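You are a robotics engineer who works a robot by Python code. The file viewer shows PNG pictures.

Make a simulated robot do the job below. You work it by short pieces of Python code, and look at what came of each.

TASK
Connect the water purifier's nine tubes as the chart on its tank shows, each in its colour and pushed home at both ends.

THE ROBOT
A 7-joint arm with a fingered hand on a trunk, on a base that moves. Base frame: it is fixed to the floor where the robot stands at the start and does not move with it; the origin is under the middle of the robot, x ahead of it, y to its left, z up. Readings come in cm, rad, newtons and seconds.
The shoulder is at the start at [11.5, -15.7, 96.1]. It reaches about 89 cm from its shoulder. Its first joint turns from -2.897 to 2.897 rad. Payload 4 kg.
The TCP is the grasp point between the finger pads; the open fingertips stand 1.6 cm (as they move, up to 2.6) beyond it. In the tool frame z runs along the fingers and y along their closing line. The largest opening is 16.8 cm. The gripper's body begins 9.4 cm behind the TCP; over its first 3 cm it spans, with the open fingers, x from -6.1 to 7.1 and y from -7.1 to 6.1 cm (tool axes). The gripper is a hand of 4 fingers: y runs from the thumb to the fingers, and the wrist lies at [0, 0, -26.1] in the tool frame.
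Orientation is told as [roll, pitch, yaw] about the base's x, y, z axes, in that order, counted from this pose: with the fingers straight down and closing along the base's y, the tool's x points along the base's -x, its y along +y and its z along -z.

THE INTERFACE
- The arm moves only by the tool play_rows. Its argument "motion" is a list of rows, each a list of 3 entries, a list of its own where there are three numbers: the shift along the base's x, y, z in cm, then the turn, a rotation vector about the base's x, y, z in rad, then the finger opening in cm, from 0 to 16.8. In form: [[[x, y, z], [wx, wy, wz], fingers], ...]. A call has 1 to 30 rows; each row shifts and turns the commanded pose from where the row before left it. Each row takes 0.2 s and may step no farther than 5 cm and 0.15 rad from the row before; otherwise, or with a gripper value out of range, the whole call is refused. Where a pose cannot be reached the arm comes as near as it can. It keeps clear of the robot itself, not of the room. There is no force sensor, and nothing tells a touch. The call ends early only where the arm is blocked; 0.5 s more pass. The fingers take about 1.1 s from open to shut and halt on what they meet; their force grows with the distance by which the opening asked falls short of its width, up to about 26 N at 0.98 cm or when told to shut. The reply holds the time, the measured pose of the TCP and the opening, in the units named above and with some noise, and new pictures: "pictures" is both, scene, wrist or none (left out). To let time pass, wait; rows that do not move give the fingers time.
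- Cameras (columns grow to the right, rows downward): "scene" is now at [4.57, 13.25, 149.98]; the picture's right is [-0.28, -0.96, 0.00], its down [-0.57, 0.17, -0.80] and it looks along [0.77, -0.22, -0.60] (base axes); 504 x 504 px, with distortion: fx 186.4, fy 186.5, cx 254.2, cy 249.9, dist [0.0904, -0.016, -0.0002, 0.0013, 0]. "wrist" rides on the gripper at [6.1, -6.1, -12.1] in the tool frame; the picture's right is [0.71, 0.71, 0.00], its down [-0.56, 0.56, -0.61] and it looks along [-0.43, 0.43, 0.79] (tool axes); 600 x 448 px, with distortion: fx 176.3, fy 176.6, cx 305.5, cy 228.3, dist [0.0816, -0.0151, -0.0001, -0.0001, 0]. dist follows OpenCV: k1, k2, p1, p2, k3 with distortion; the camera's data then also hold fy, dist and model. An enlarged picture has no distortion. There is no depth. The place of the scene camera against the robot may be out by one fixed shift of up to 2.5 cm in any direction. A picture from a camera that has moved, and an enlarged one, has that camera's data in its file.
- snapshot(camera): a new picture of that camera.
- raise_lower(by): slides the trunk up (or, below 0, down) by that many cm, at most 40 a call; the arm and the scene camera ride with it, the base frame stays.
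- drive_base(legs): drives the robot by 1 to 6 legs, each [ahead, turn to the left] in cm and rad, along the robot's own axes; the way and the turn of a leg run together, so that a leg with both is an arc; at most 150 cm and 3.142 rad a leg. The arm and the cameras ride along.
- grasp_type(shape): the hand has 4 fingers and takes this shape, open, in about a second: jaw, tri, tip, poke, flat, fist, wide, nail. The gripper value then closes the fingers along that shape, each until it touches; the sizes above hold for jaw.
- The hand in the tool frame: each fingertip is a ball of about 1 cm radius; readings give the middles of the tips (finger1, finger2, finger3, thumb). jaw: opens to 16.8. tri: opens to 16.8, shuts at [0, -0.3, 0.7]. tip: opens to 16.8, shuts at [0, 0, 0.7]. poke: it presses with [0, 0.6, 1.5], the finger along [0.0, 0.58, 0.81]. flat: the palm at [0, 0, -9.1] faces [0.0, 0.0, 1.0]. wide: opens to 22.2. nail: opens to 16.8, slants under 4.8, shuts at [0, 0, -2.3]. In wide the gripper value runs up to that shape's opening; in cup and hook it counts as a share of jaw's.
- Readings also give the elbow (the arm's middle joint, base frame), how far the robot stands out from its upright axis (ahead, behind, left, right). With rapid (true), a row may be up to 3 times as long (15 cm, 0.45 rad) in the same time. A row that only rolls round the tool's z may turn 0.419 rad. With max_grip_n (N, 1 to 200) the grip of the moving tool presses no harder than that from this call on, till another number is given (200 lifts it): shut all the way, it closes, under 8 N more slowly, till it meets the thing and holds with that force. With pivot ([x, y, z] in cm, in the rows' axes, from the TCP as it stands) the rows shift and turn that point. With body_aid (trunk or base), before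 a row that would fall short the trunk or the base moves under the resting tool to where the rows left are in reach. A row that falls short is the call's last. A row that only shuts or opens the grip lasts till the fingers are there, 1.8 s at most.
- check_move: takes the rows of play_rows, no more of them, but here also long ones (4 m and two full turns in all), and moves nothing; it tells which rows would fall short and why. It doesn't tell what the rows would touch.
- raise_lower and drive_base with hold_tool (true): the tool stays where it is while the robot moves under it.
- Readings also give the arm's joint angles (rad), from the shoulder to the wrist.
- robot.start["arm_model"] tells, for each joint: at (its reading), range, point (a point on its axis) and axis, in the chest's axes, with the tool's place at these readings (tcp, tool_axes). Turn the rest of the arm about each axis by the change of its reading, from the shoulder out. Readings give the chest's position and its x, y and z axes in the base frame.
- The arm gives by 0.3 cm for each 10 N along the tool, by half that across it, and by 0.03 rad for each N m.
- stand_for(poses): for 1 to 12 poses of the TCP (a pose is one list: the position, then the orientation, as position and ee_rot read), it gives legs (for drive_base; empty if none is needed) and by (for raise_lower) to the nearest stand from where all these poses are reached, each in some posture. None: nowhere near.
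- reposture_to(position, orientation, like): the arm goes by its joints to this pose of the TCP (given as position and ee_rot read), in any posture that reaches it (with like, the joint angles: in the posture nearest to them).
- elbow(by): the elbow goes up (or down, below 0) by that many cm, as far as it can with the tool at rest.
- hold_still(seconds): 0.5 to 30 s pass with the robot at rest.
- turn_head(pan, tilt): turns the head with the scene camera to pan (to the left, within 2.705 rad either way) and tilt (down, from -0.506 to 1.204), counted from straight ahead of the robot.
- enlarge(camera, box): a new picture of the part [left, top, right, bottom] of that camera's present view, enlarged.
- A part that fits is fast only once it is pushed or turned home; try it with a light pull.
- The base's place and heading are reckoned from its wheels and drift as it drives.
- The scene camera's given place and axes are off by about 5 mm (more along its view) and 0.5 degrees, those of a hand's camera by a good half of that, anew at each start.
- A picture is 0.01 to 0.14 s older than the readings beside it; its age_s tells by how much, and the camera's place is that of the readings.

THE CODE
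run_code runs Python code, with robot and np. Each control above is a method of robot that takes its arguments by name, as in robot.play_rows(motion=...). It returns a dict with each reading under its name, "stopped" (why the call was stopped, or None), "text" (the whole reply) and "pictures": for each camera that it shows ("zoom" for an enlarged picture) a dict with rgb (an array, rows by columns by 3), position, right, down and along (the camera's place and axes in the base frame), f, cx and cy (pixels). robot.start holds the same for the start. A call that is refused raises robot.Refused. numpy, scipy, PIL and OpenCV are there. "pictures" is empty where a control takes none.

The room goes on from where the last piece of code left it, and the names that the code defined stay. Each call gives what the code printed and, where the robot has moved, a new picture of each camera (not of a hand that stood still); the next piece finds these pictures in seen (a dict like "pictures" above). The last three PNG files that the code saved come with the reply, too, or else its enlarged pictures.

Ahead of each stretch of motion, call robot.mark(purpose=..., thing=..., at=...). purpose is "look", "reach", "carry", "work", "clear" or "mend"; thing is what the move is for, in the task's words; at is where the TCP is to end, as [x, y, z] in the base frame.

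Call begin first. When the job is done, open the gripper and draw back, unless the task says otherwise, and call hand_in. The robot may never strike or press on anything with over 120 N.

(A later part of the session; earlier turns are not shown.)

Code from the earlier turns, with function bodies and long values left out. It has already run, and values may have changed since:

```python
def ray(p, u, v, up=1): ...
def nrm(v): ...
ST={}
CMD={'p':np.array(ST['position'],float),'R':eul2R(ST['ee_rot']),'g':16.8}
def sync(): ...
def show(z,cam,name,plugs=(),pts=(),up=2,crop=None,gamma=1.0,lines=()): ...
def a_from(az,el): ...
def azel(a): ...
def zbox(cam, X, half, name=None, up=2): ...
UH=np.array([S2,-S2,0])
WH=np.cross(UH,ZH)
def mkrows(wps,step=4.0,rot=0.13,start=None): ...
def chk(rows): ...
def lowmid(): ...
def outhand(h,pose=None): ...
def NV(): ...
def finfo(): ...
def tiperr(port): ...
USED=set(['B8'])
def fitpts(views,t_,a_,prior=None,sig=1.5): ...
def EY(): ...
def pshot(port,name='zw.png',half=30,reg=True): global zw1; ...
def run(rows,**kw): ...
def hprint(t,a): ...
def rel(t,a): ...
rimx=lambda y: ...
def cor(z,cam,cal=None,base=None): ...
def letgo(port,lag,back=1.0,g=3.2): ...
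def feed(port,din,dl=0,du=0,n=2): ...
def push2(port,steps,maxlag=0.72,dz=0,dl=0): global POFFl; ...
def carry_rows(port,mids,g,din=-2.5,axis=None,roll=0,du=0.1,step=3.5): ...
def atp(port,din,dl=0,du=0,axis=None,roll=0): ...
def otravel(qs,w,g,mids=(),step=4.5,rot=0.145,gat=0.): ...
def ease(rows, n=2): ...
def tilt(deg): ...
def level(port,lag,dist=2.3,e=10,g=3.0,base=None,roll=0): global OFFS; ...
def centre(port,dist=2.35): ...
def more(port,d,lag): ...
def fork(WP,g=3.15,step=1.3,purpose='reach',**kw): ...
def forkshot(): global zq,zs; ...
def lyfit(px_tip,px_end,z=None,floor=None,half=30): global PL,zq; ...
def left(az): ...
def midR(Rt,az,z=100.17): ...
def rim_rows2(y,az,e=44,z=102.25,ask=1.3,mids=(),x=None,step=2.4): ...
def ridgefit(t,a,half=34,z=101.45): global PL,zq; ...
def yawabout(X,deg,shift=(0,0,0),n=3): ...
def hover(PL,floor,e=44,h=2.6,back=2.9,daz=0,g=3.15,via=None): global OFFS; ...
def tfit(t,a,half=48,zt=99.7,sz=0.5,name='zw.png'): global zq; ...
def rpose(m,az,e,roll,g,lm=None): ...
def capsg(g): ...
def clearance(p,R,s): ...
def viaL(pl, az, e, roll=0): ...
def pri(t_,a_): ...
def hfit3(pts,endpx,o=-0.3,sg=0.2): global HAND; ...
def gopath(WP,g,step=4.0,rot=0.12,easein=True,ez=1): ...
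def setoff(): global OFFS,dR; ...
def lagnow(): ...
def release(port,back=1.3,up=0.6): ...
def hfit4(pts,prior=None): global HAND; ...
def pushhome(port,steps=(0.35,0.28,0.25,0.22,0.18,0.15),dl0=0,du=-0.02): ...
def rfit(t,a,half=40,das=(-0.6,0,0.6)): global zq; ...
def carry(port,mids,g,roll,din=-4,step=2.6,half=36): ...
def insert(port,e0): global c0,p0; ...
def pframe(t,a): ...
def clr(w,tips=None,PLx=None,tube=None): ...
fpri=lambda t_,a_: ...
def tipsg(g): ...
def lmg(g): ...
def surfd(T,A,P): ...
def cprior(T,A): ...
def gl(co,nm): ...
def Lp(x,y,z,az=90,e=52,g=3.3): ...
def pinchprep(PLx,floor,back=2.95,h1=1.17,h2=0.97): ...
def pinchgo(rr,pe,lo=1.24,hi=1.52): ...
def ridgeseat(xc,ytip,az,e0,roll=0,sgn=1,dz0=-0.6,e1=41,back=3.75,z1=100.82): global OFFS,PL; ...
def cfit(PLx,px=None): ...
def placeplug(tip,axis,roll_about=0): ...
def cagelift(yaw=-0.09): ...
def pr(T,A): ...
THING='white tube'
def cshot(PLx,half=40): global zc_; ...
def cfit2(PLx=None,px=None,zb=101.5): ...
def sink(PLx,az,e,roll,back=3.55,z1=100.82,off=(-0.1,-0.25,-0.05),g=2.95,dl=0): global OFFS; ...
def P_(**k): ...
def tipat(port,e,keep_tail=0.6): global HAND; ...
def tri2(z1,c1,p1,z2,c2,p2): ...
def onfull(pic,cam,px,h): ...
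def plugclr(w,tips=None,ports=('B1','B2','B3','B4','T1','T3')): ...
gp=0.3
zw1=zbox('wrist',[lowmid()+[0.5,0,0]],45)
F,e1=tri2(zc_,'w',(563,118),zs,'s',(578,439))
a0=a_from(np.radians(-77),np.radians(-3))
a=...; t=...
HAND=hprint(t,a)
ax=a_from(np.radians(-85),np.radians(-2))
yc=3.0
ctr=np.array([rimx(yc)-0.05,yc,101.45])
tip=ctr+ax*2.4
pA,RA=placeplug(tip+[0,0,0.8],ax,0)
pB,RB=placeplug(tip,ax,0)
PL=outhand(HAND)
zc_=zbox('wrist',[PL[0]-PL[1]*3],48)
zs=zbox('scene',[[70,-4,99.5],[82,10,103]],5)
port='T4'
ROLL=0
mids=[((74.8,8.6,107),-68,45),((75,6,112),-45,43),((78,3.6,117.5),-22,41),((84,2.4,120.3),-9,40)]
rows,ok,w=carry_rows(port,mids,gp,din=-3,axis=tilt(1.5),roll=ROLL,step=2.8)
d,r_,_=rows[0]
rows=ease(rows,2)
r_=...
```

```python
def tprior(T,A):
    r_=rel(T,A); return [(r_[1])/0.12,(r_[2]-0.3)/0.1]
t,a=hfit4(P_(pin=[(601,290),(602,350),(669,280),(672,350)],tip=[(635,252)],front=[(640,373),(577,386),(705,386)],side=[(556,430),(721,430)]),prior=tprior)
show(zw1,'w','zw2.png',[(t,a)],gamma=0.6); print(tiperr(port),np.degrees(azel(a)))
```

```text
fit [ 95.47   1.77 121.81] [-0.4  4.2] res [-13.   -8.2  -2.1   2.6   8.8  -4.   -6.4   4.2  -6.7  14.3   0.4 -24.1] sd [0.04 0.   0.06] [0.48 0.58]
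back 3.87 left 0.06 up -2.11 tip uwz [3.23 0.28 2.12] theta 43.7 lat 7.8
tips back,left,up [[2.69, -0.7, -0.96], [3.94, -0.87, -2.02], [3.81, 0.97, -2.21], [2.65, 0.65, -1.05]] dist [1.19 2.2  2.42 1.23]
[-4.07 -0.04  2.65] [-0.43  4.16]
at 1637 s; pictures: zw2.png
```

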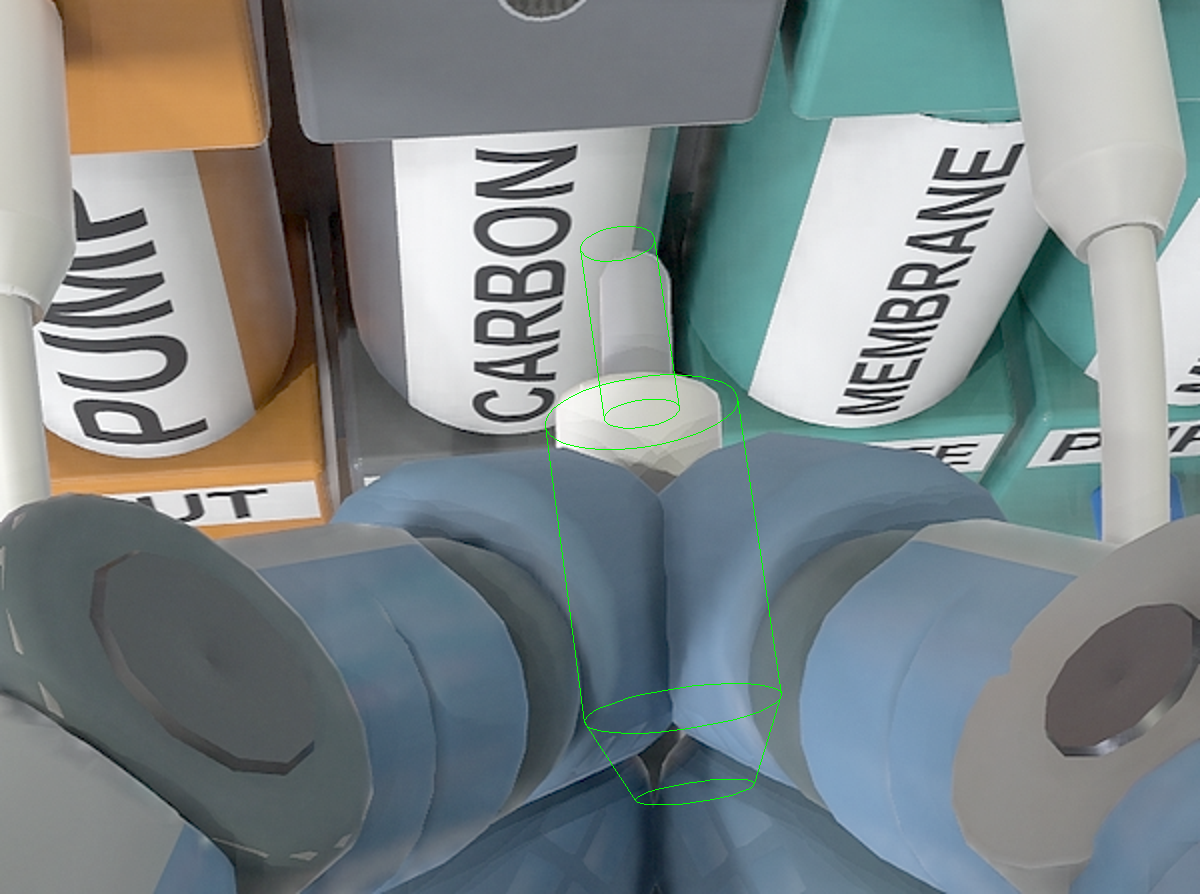

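```python
ez=np.array([0,0,1.]); th=np.radians(40.9); la=np.radians(6.2)
H0=(1.99*UH+0.59*WH+4.62*ez, nrm(np.cos(la)*(np.sin(th)*UH+np.cos(th)*ez)+np.sin(la)*WH))
def reray(H,ptip,pfront):
    t0,a0=outhand(H); zc=cor(zw1,'w'); o=np.array(zc['position'])
    T=o+nrm(ray(zc,*ptip,2)[1])*np.linalg.norm(t0-o); F=o+nrm(ray(zc,*pfront,2)[1])*np.linalg.norm(t0-1.31*a0-o)
    return T,F,t0-4.6*a0
T,F,Hh=reray(H0,(635,267),(638,409)); a=nrm(F-Hh); HAND=hprint(F+1.31*a,a); print(T-(F+1.31*a))
show(zw1,'w','zw2.png',[outhand(HAND)],gamma=0.6)
e0=pshot(port,half=40); finfo()
```

```text
back 4.90 left -0.05 up 0.29 tip uwz [2.05 0.16 4.65] theta 41.2 lat 0.9
[ 0.01  0.01 -0.  ]
reg ['T4', 'T2', 'T0'] [-0.06 -0.04 -0.01] sd [0.02 0.01 0.03] rms 0.26
tip-port [-2.89 -0.53  0.17]
g 0.0 tips(u,w,z): cam side [ 0.7  -0.69  0.96] [0.64 0.66 0.82] far side [-0.92 -0.92  0.81] [-1.01  0.94  0.73] z world [120.66 119.51 119.33 120.57]
at 1642 s; pictures: zw2.png, zw.png
```

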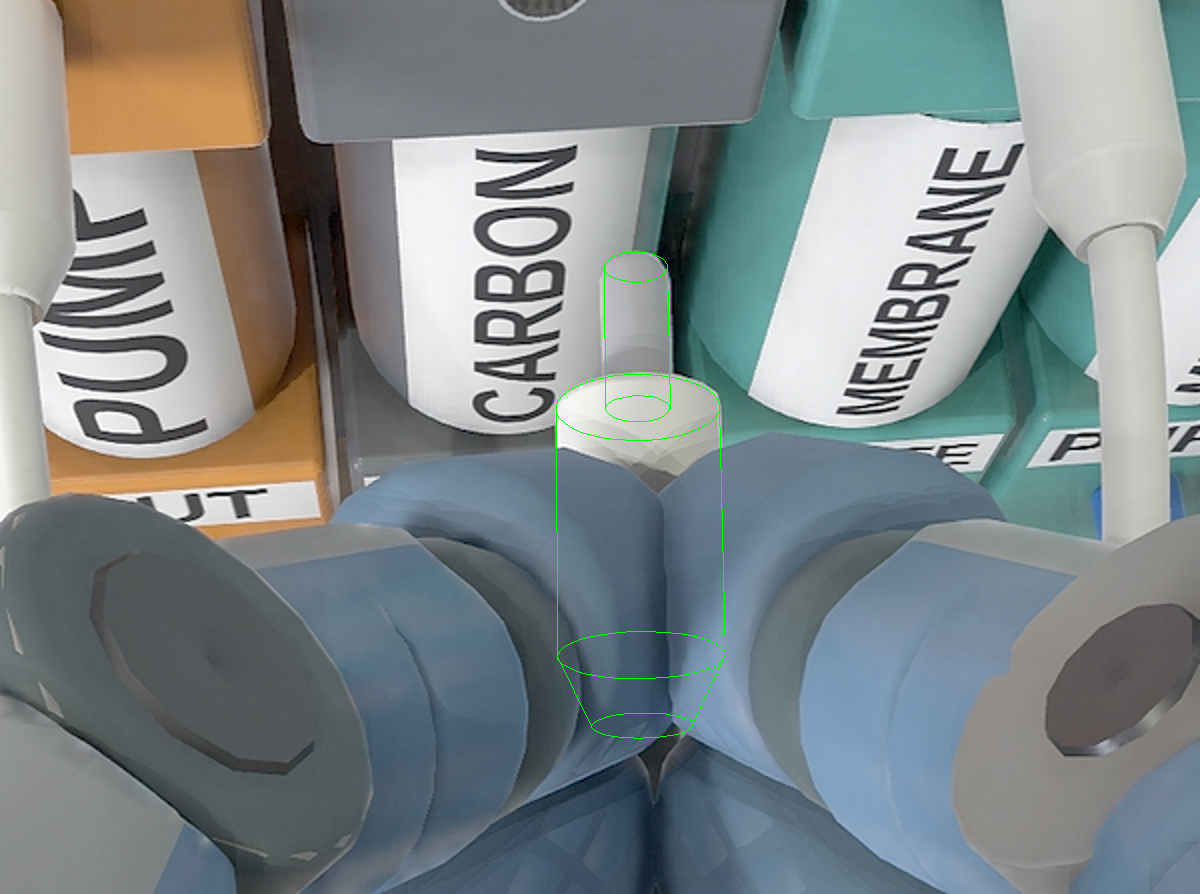

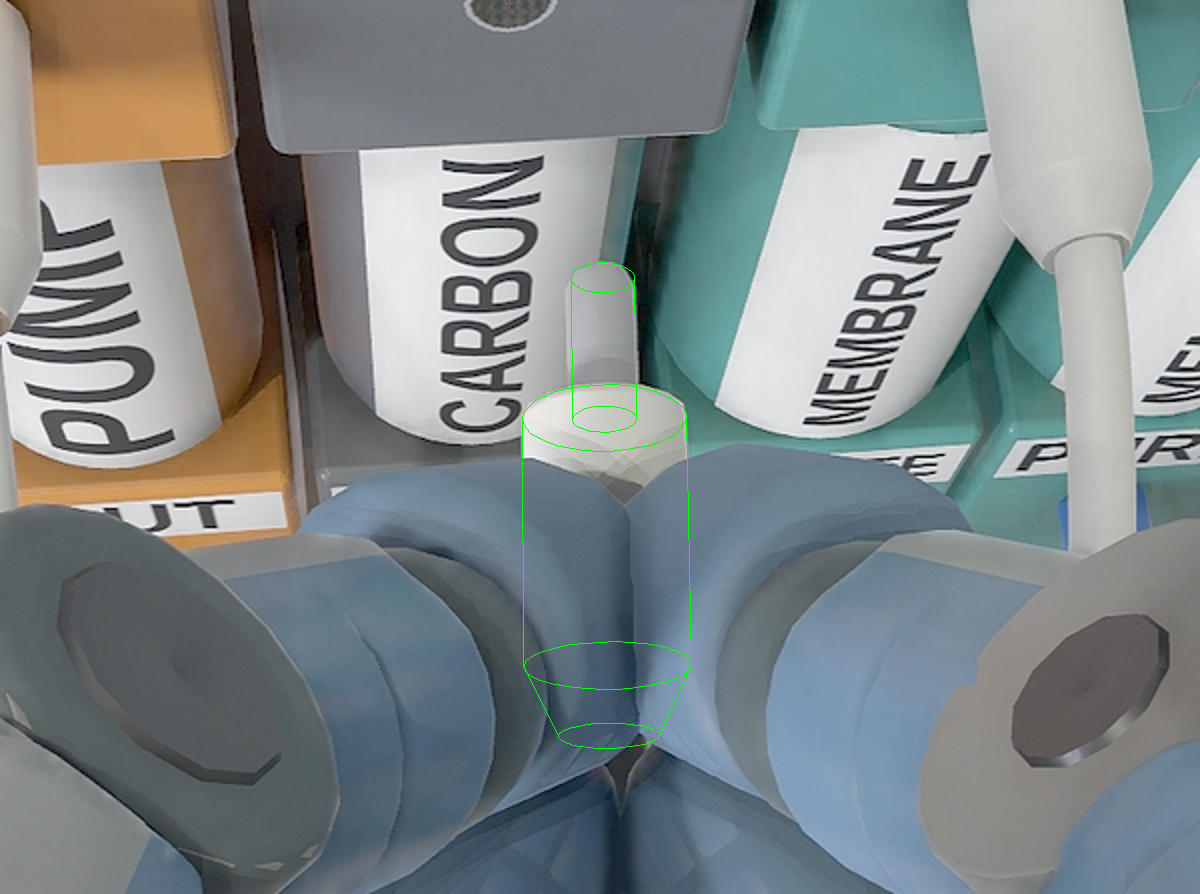

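```python
setoff()
def approach(port,din=-0.6,g=None,ax=None,roll=None,F=8,half=32):
    g=gp if g is None else g
    w=atp(port,din,0,0.03,tilt(1) if ax is None else ax,ROLL if roll is None else roll); rows=ease(mkrows([(w[0],w[1],g)],step=1.0,rot=0.06),1)
    for r_ in rows: r_[2]=g
    if 'every row' in chk(rows+[[(NV()*0.7).tolist(),[0,0,0],g]]*4)['text']:
        robot.mark(purpose='carry',thing=THING,at=w[0].tolist()); run(rows,max_grip_n=F); finfo(); return pshot(port,half=half)
approach(port)
```

```text
9 rows: every row is in reach
t 1645.6 stop None cmd [ 93.96   1.89 120.63] read-cmd [0.29 0.12 0.03] g 0.0 q [-0.63  0.83  0.38  1.19 -0.12  0.7   2.33]
   err [ 0.21 -0.08 -0.05] [-0.01 -0.    0.  ]
g 0.0 tips(u,w,z): cam side [ 0.7  -0.69  0.96] [0.64 0.66 0.82] far side [-0.92 -0.92  0.81] [-1.01  0.94  0.73] z world [120.5  119.37 119.31 120.52]
reg ['T2', 'T0'] [-0.03  0.1   0.03] sd [0.04 0.05 0.06] rms 0.4
tip-port [-0.52  0.1   0.03]
at 1648 s; pictures: scene, wrist, zw.png
```

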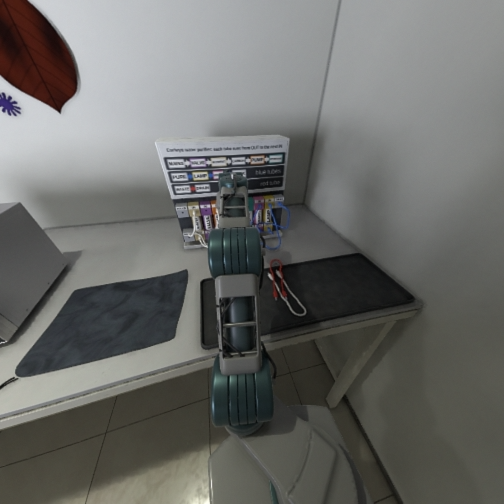

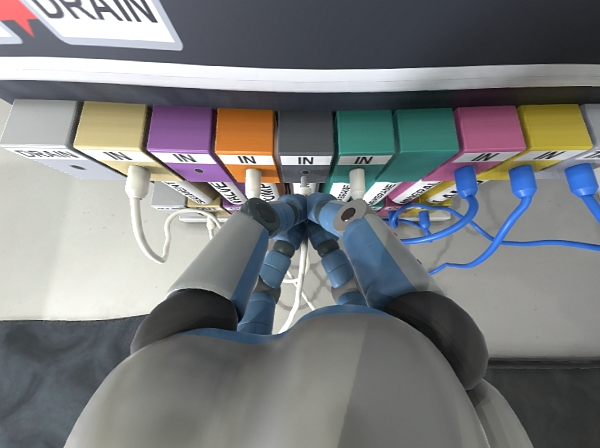

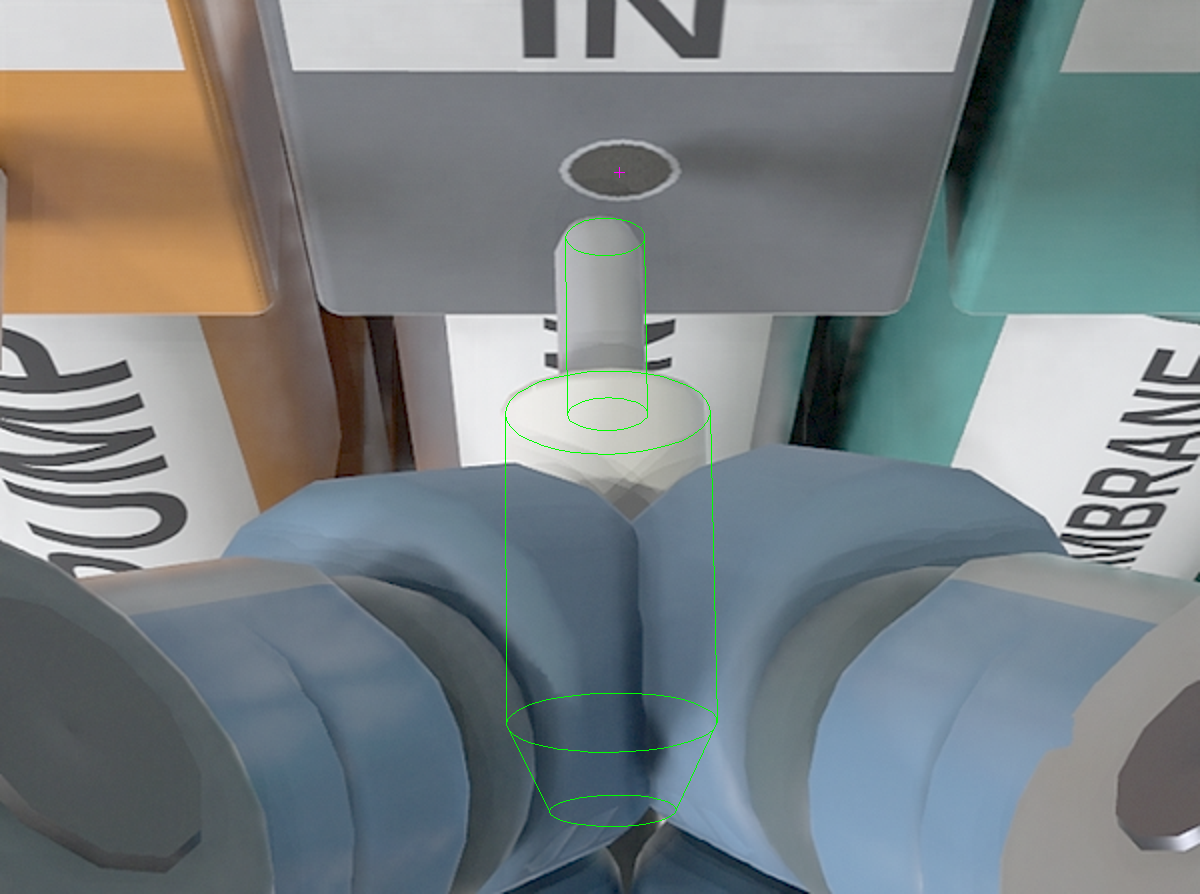

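```python
e0=tiperr(port)+[0,0.03,0]
print(insert(port,e0)); pshot(port,half=30,reg=False)
```

```text
tip [-0.03  0.   -0.02] lag [ 0.26  0.03 -0.02] g 0.0
   cmd 0.42 adv 0.49
tip [ 0.21 -0.04 -0.02] lag [ 0.1  -0.01 -0.02] g 0.0
   cmd 0.82 adv 0.73
tip [ 0.51 -0.08 -0.05] lag [-0.02 -0.04 -0.01] g 0.0
   cmd 1.24 adv 1.04
True
tip-port [ 0.51 -0.08 -0.05]
at 1655 s; pictures: scene, wrist, zw.png
```

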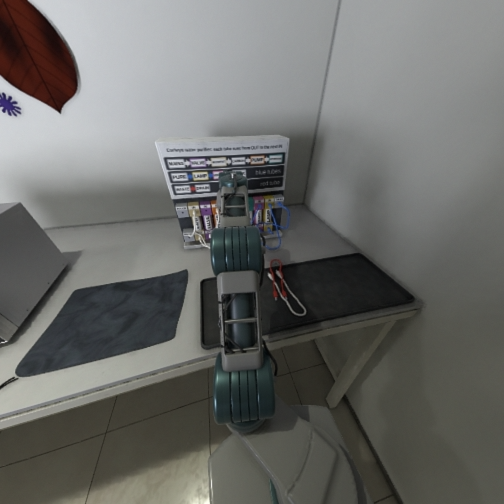

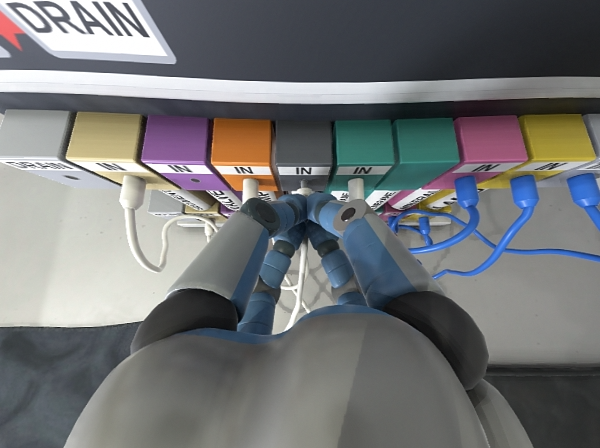

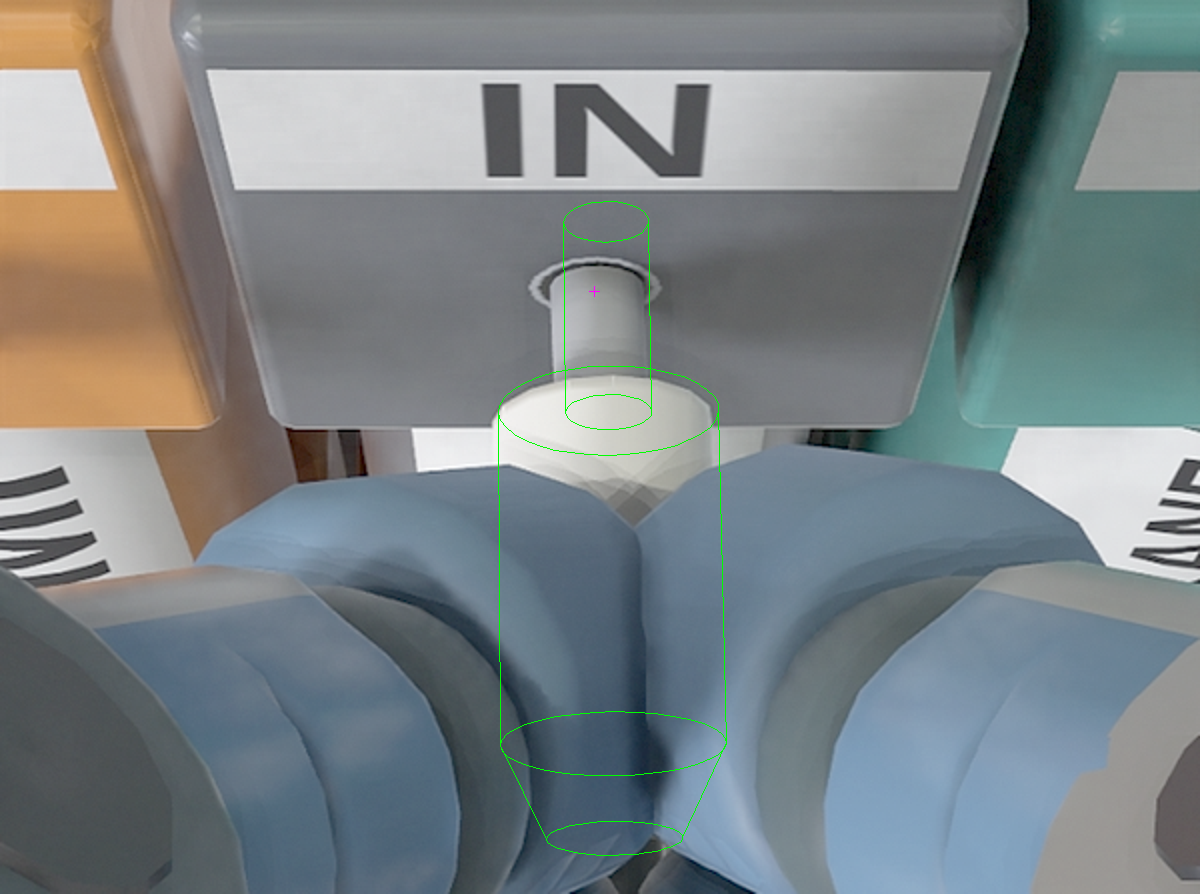

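```python
for d in (0.3,0.28,0.25):
    e_=feed(port,d,0.02,-0.02,n=1)
    if lagnow()>0.75: break
pshot(port,half=30,reg=False); finfo()
```

```text
tip [ 0.8  -0.09  0.  ] lag [-0.03 -0.06  0.08] g 0.0
   cmd 1.54 adv 1.32
tip [ 0.96 -0.01 -0.01] lag [-0.14  0.    0.1 ] g 0.0
   cmd 1.82 adv 1.49
tip [ 1.17  0.04 -0.03] lag [-0.18  0.03  0.09] g 0.0
   cmd 2.07 adv 1.70
tip-port [ 1.17  0.04 -0.03]
g 0.0 tips(u,w,z): cam side [ 0.7  -0.69  0.96] [0.64 0.66 0.82] far side [-0.91 -0.91  0.8 ] [-0.86  0.93  0.84] z world [120.5  119.39 119.36 120.52]
at 1657 s; pictures: scene, wrist, zw.png
```

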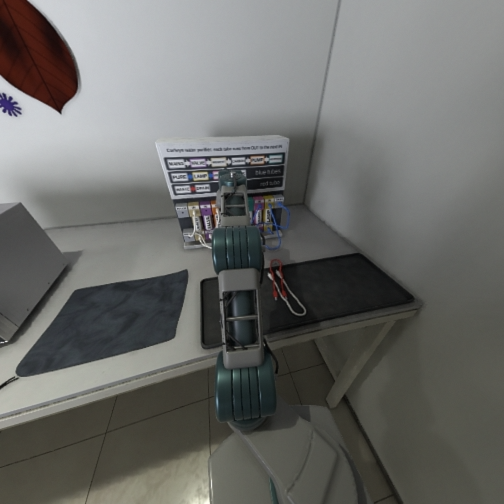

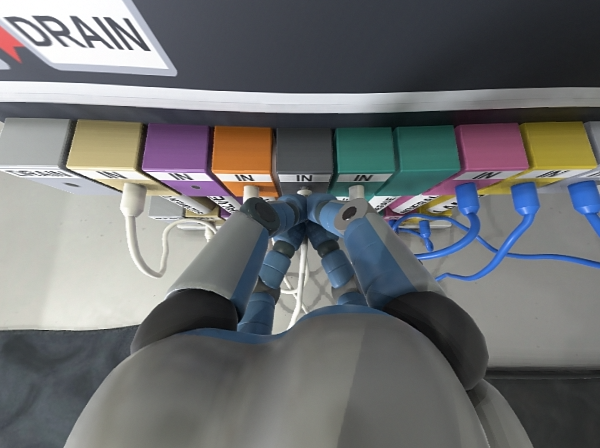

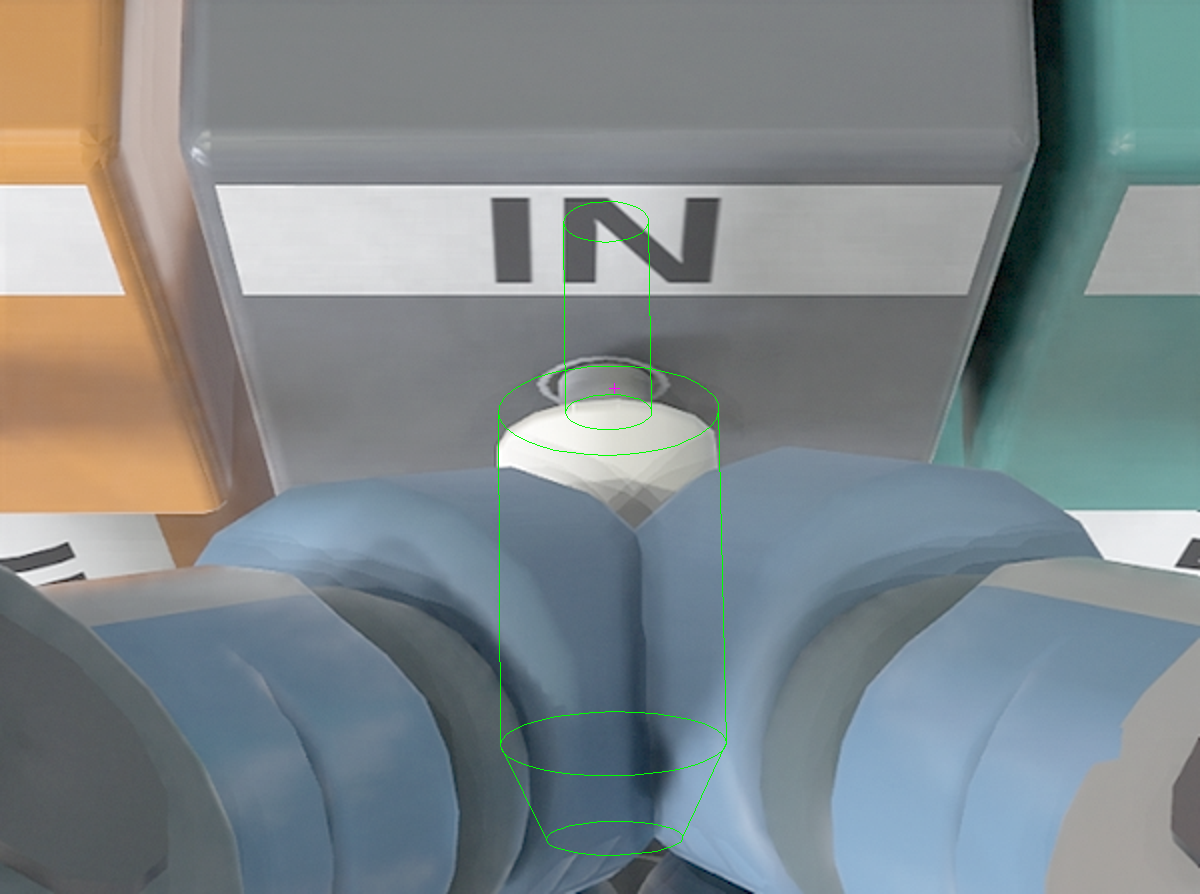

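```python
r=level(port,0.3,dist=2.6,e=12,g=3.0,base=(0.1,0,0.0)); print(r)
```

```text
t 1660.0 stop None cmd [ 96.2    1.78 119.29] read-cmd [0.07 0.02 0.19] g 2.96 q [-0.84  1.14  0.41  1.59 -0.25 -0.19  2.26]
   err [ 0.03 -0.1   0.08] [ 0.  0. -0.]
reg ['T0'] [ 0.08 -0.03  0.03] sd [0.07 0.09 0.06] rms 0.43
ring [-2.61 -0.09  0.11]
T4 depth 0.82 gap 0.49
0.823268880658623
at 1660 s; pictures: scene, wrist, zw.png
```

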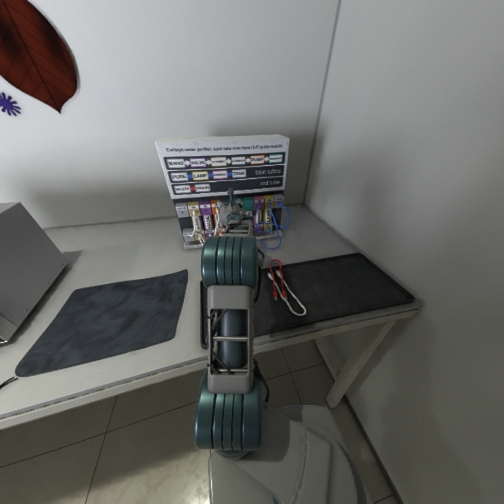

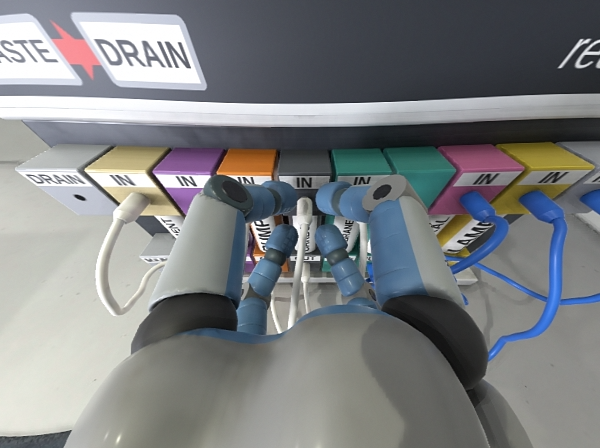

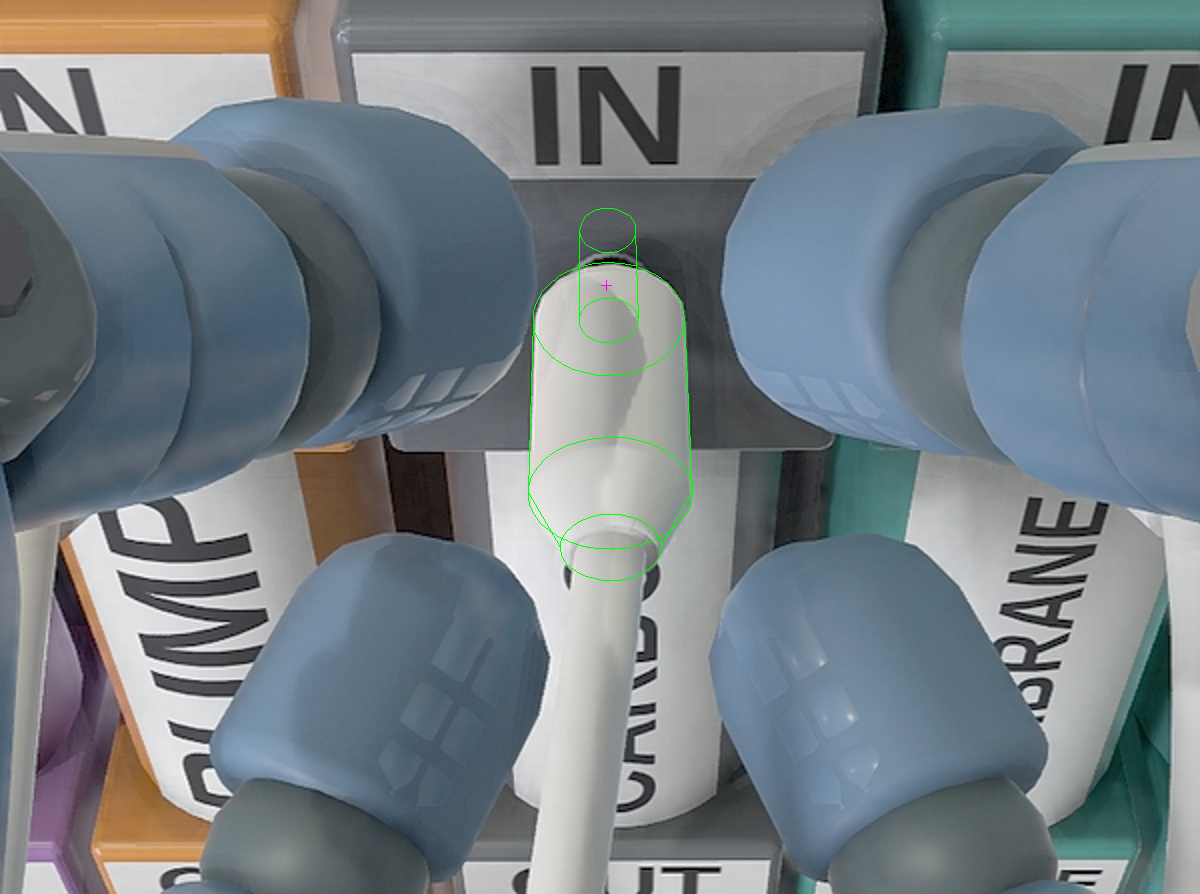

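```python
centre(port,2.58)
lag=push2(port,(0.45,0.3,0.22,0.2,0.15,0.15,0.15),maxlag=0.8)
```

```text
ring [-2.69  0.29 -0.14] g 0.87
cmd 0.45 adv -0.00 lag 0.45 ring [-2.8   0.11 -0.07] g 0.94
cmd 0.75 adv 0.28 lag 0.47 ring [-2.52  0.04 -0.22] g 0.95
cmd 0.97 adv 0.56 lag 0.41 ring [-2.23  0.2  -0.07] g 0.95
cmd 1.17 adv 0.56 lag 0.61 ring [-2.23  0.23 -0.16] g 0.95
cmd 1.32 adv 0.57 lag 0.75 ring [-2.23  0.24 -0.15] g 0.95
cmd 1.47 adv 0.58 lag 0.89 ring [-2.21  0.24 -0.15] g 0.96
at 1665 s; pictures: scene, wrist
```

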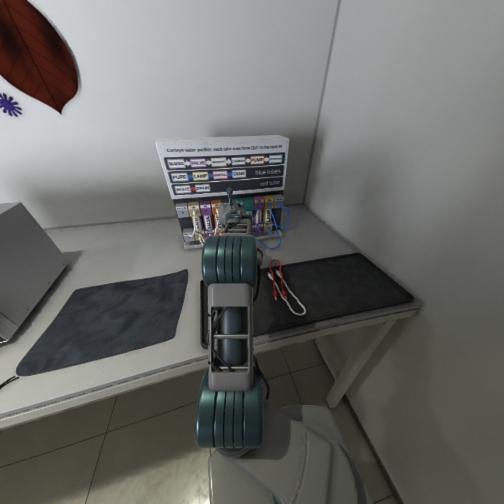

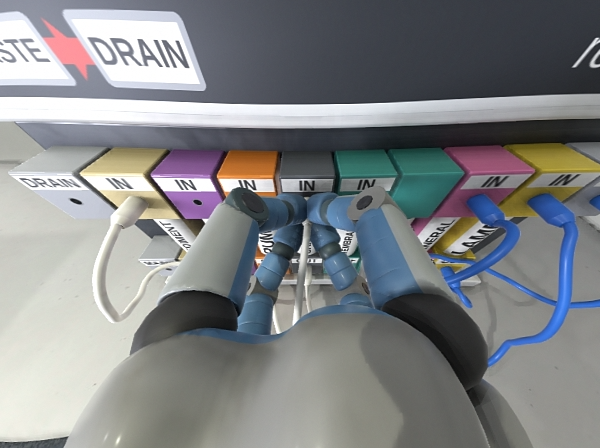

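```python
print(letgo(port,lag))
```

```text
reg ['T0'] [-0.01  0.04  0.05] sd [0.06 0.08 0.06] rms 0.29
T4 depth 1.39 gap -0.08
1.3920044641264524
at 1668 s; pictures: scene, wrist, zw.png
```

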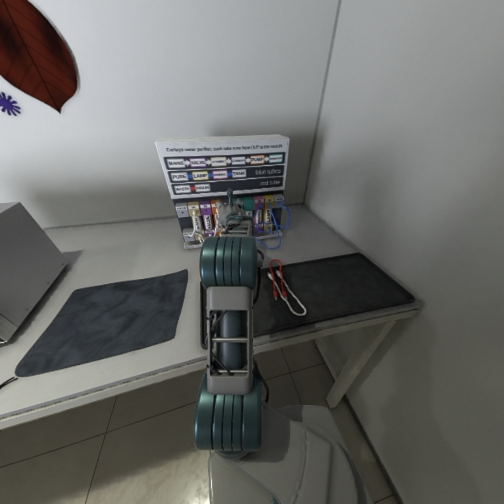

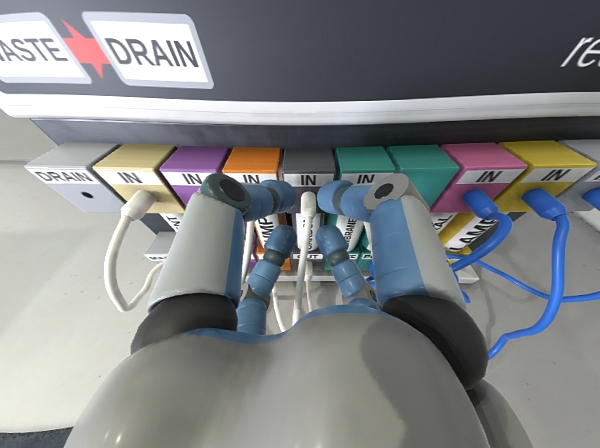

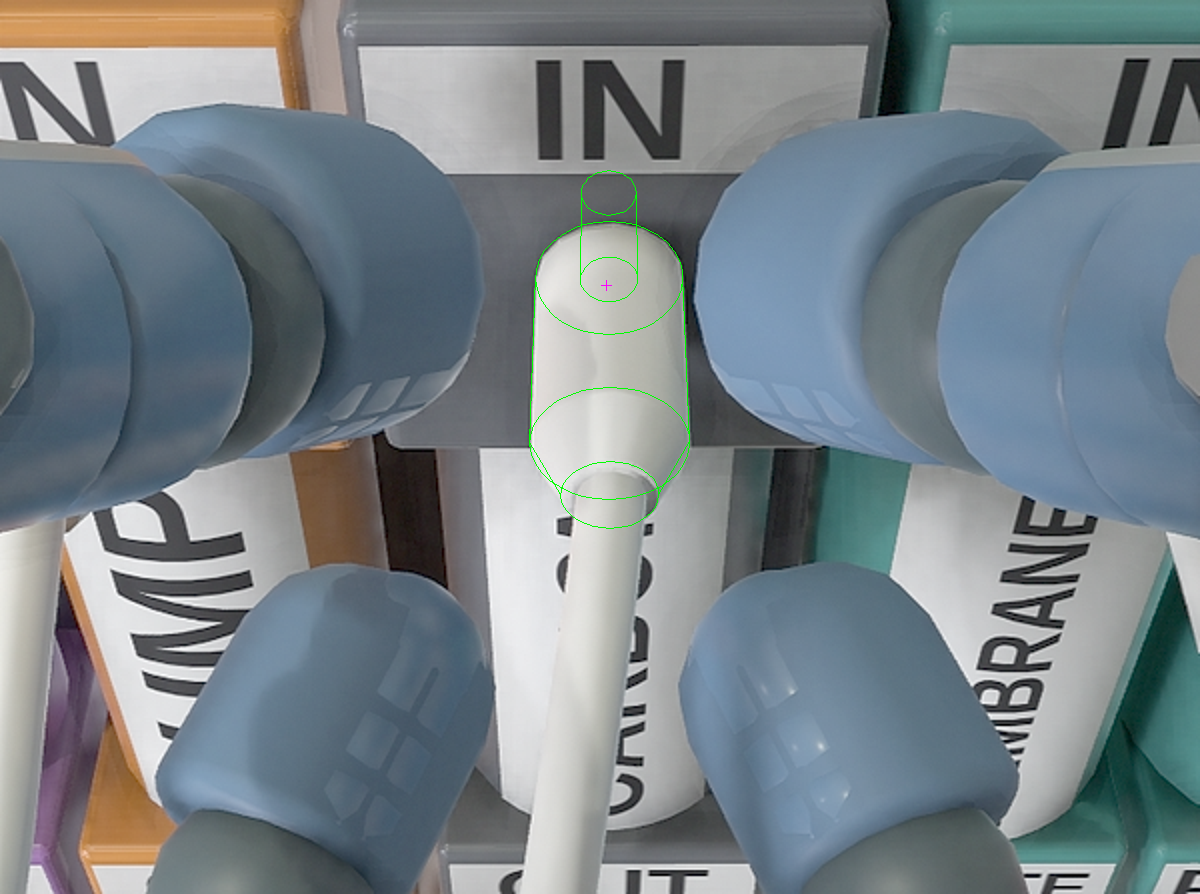

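```python
USED.add('T4'); setoff(); p=CMD['p'].copy()
WP=[(p+[-1.6,0,0.9],-2,12),(p+[-3.5,0,3.6],-2,13),(p+[-10,-1,6.5],0,24),((74,-3,125),10,42)]
rows,ok=gopath(WP,3.2,step=3.2); print(ok,len(rows))
if ok:
    robot.mark(purpose='clear',thing=THING,at=[74,-3,125]); run(rows)
zw1=zbox('wrist',[[80,-22,99.5],[101,24,99.5],[100,-22,120]],5); show(zw1,'w','zw.png',gamma=0.7)
zs=zbox('scene',[[50,-22,99.5],[80,-2,99.5],[80,-22,99.5]],6); show(zs,'s','zs.png',gamma=0.7)
```

```text
11 rows: every row is in reach
True 11
t 1670.2 stop None cmd [ 74.  -3. 125.] read-cmd [0.13 0.16 0.06] g 3.22 q [-0.49  1.39 -0.13  1.63 -1.13  0.77  2.45]
   err [0.06 0.08 0.08] [-0. -0.  0.]
at 1670 s; pictures: scene, wrist, zw.png, zs.png
```

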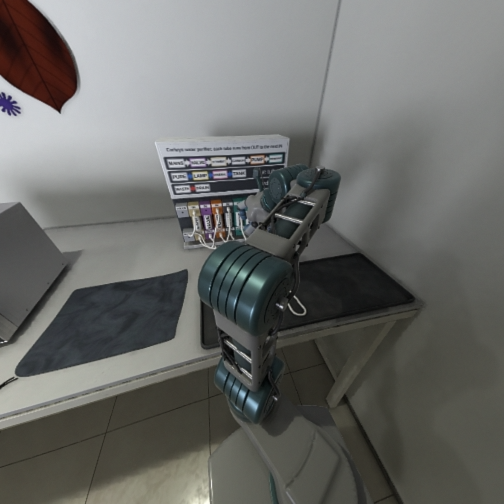

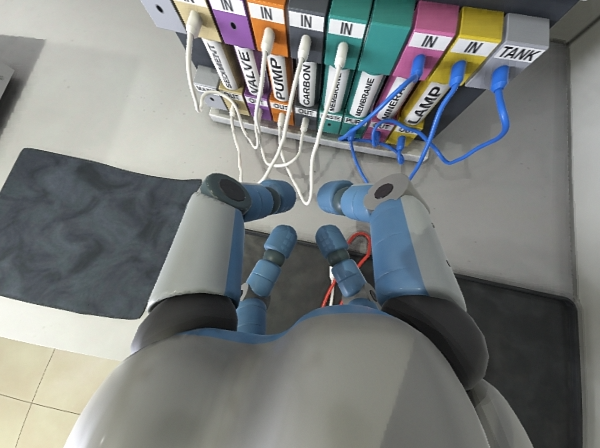

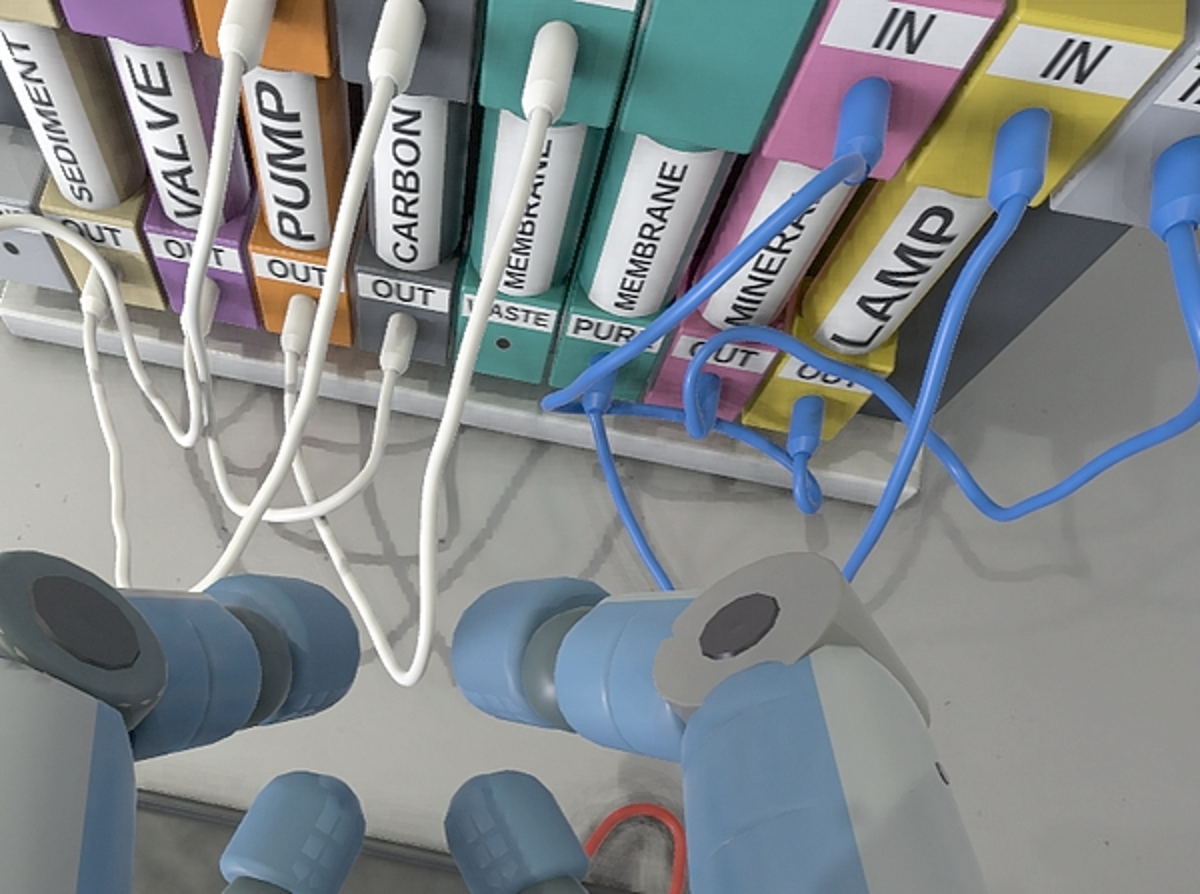

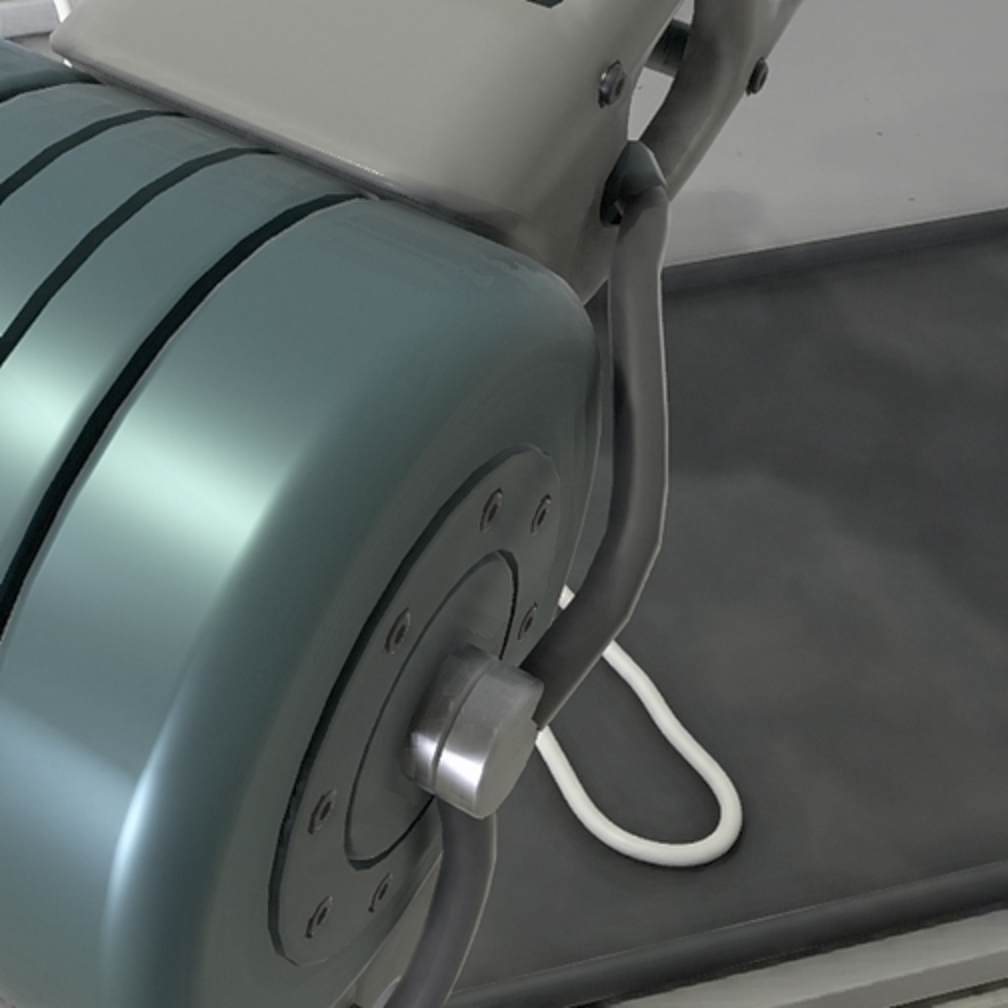

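```python
THING='red tube'; OFFS=np.zeros(3); dR=np.eye(3); g_=1.5
a=a_from(np.radians(171),0); PL=(np.array([58.2,-7.4,100.34]),a)
w=rpose(PL[0]-a*4.9+[0,0,3.4],171,48,0,g_,lmg(g_))
QB=[[-0.35,0.35,0.65,1.15,0.45,1.85,-0.85],[-0.2,0.2,0.5,1.25,0,1.4,-0.3],[-0.2,0,0.35,1.1,-0.1,1.2,1.2],[-0.1,-0.2,0.2,1.0,-0.3,0.6,2.4]]
rows,ok=otravel([QB[2],QB[1],QB[0]],w,g_,mids=[(0.45,(67,-4,118)),(0.85,(62.5,-7.5,110))]); print(ok,len(rows))
```

```text
q1 [ 0.19  0.01  0.52  1.42 -0.06  1.93 -0.75] 0.0 [[74.0, -3.0, 125.0], [72.1, -3.0, 123.0], [70.2, -3.1, 121.2], [68.5, -3.5, 119.5], [66.8, -4.1, 117.8], [65.2, -5.0, 116.2], [63.8, -6.0, 114.2], [62.7, -7.1, 111.4], [62.6, -8.1, 105.1]]
lowest [122.2, 120.0, 118.2, 116.7, 115.4, 113.9, 112.3, 109.6, 102.4]
24 rows: every row is in reach
True 24
at 1670 s; pictures: scene, wrist
```

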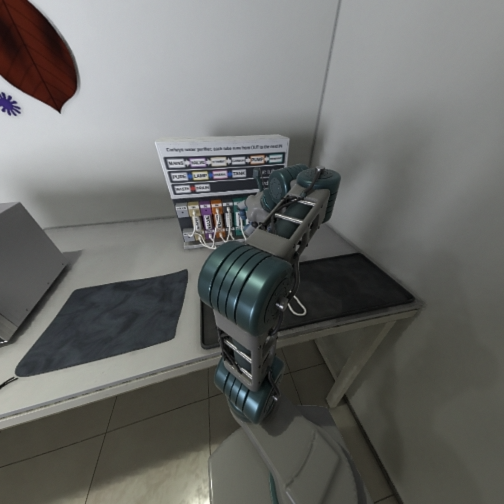

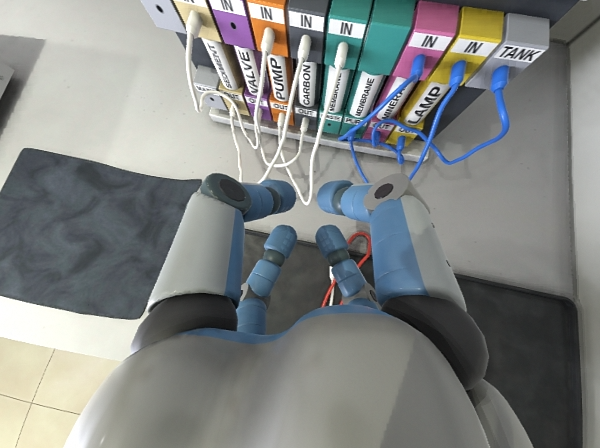

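```python
for r_ in rows: r_[2]=2.6
robot.mark(purpose='reach',thing=THING,at=w[0].tolist()); run(ease(rows,1),max_grip_n=200); finfo()
zw1=zbox('wrist',[PL[0],PL[0]-PL[1]*8],40); show(zw1,'w','zw.png',[PL],gamma=0.6); print(ST['elbow'])
```

```text
t 1675.9 stop None cmd [ 62.58  -8.1  105.07] read-cmd [ 0.05 -0.1   0.04] g 2.57 q [-0.21  0.61  0.63  1.27 -0.37  2.   -0.61]
   err [ 0.13 -0.1  -0.13] [ 0.  0. -0.]
g 2.57 tips(u,w,z): cam side [ 1.58 -1.58  0.68] [1.46 1.59 0.71] far side [-1.48 -1.58  0.7 ] [-1.59  1.51  0.61] z world [105.5  103.43 103.42 105.4 ]
[53.04, -3.22, 130.04]
at 1676 s; pictures: scene, wrist, zw.png
```

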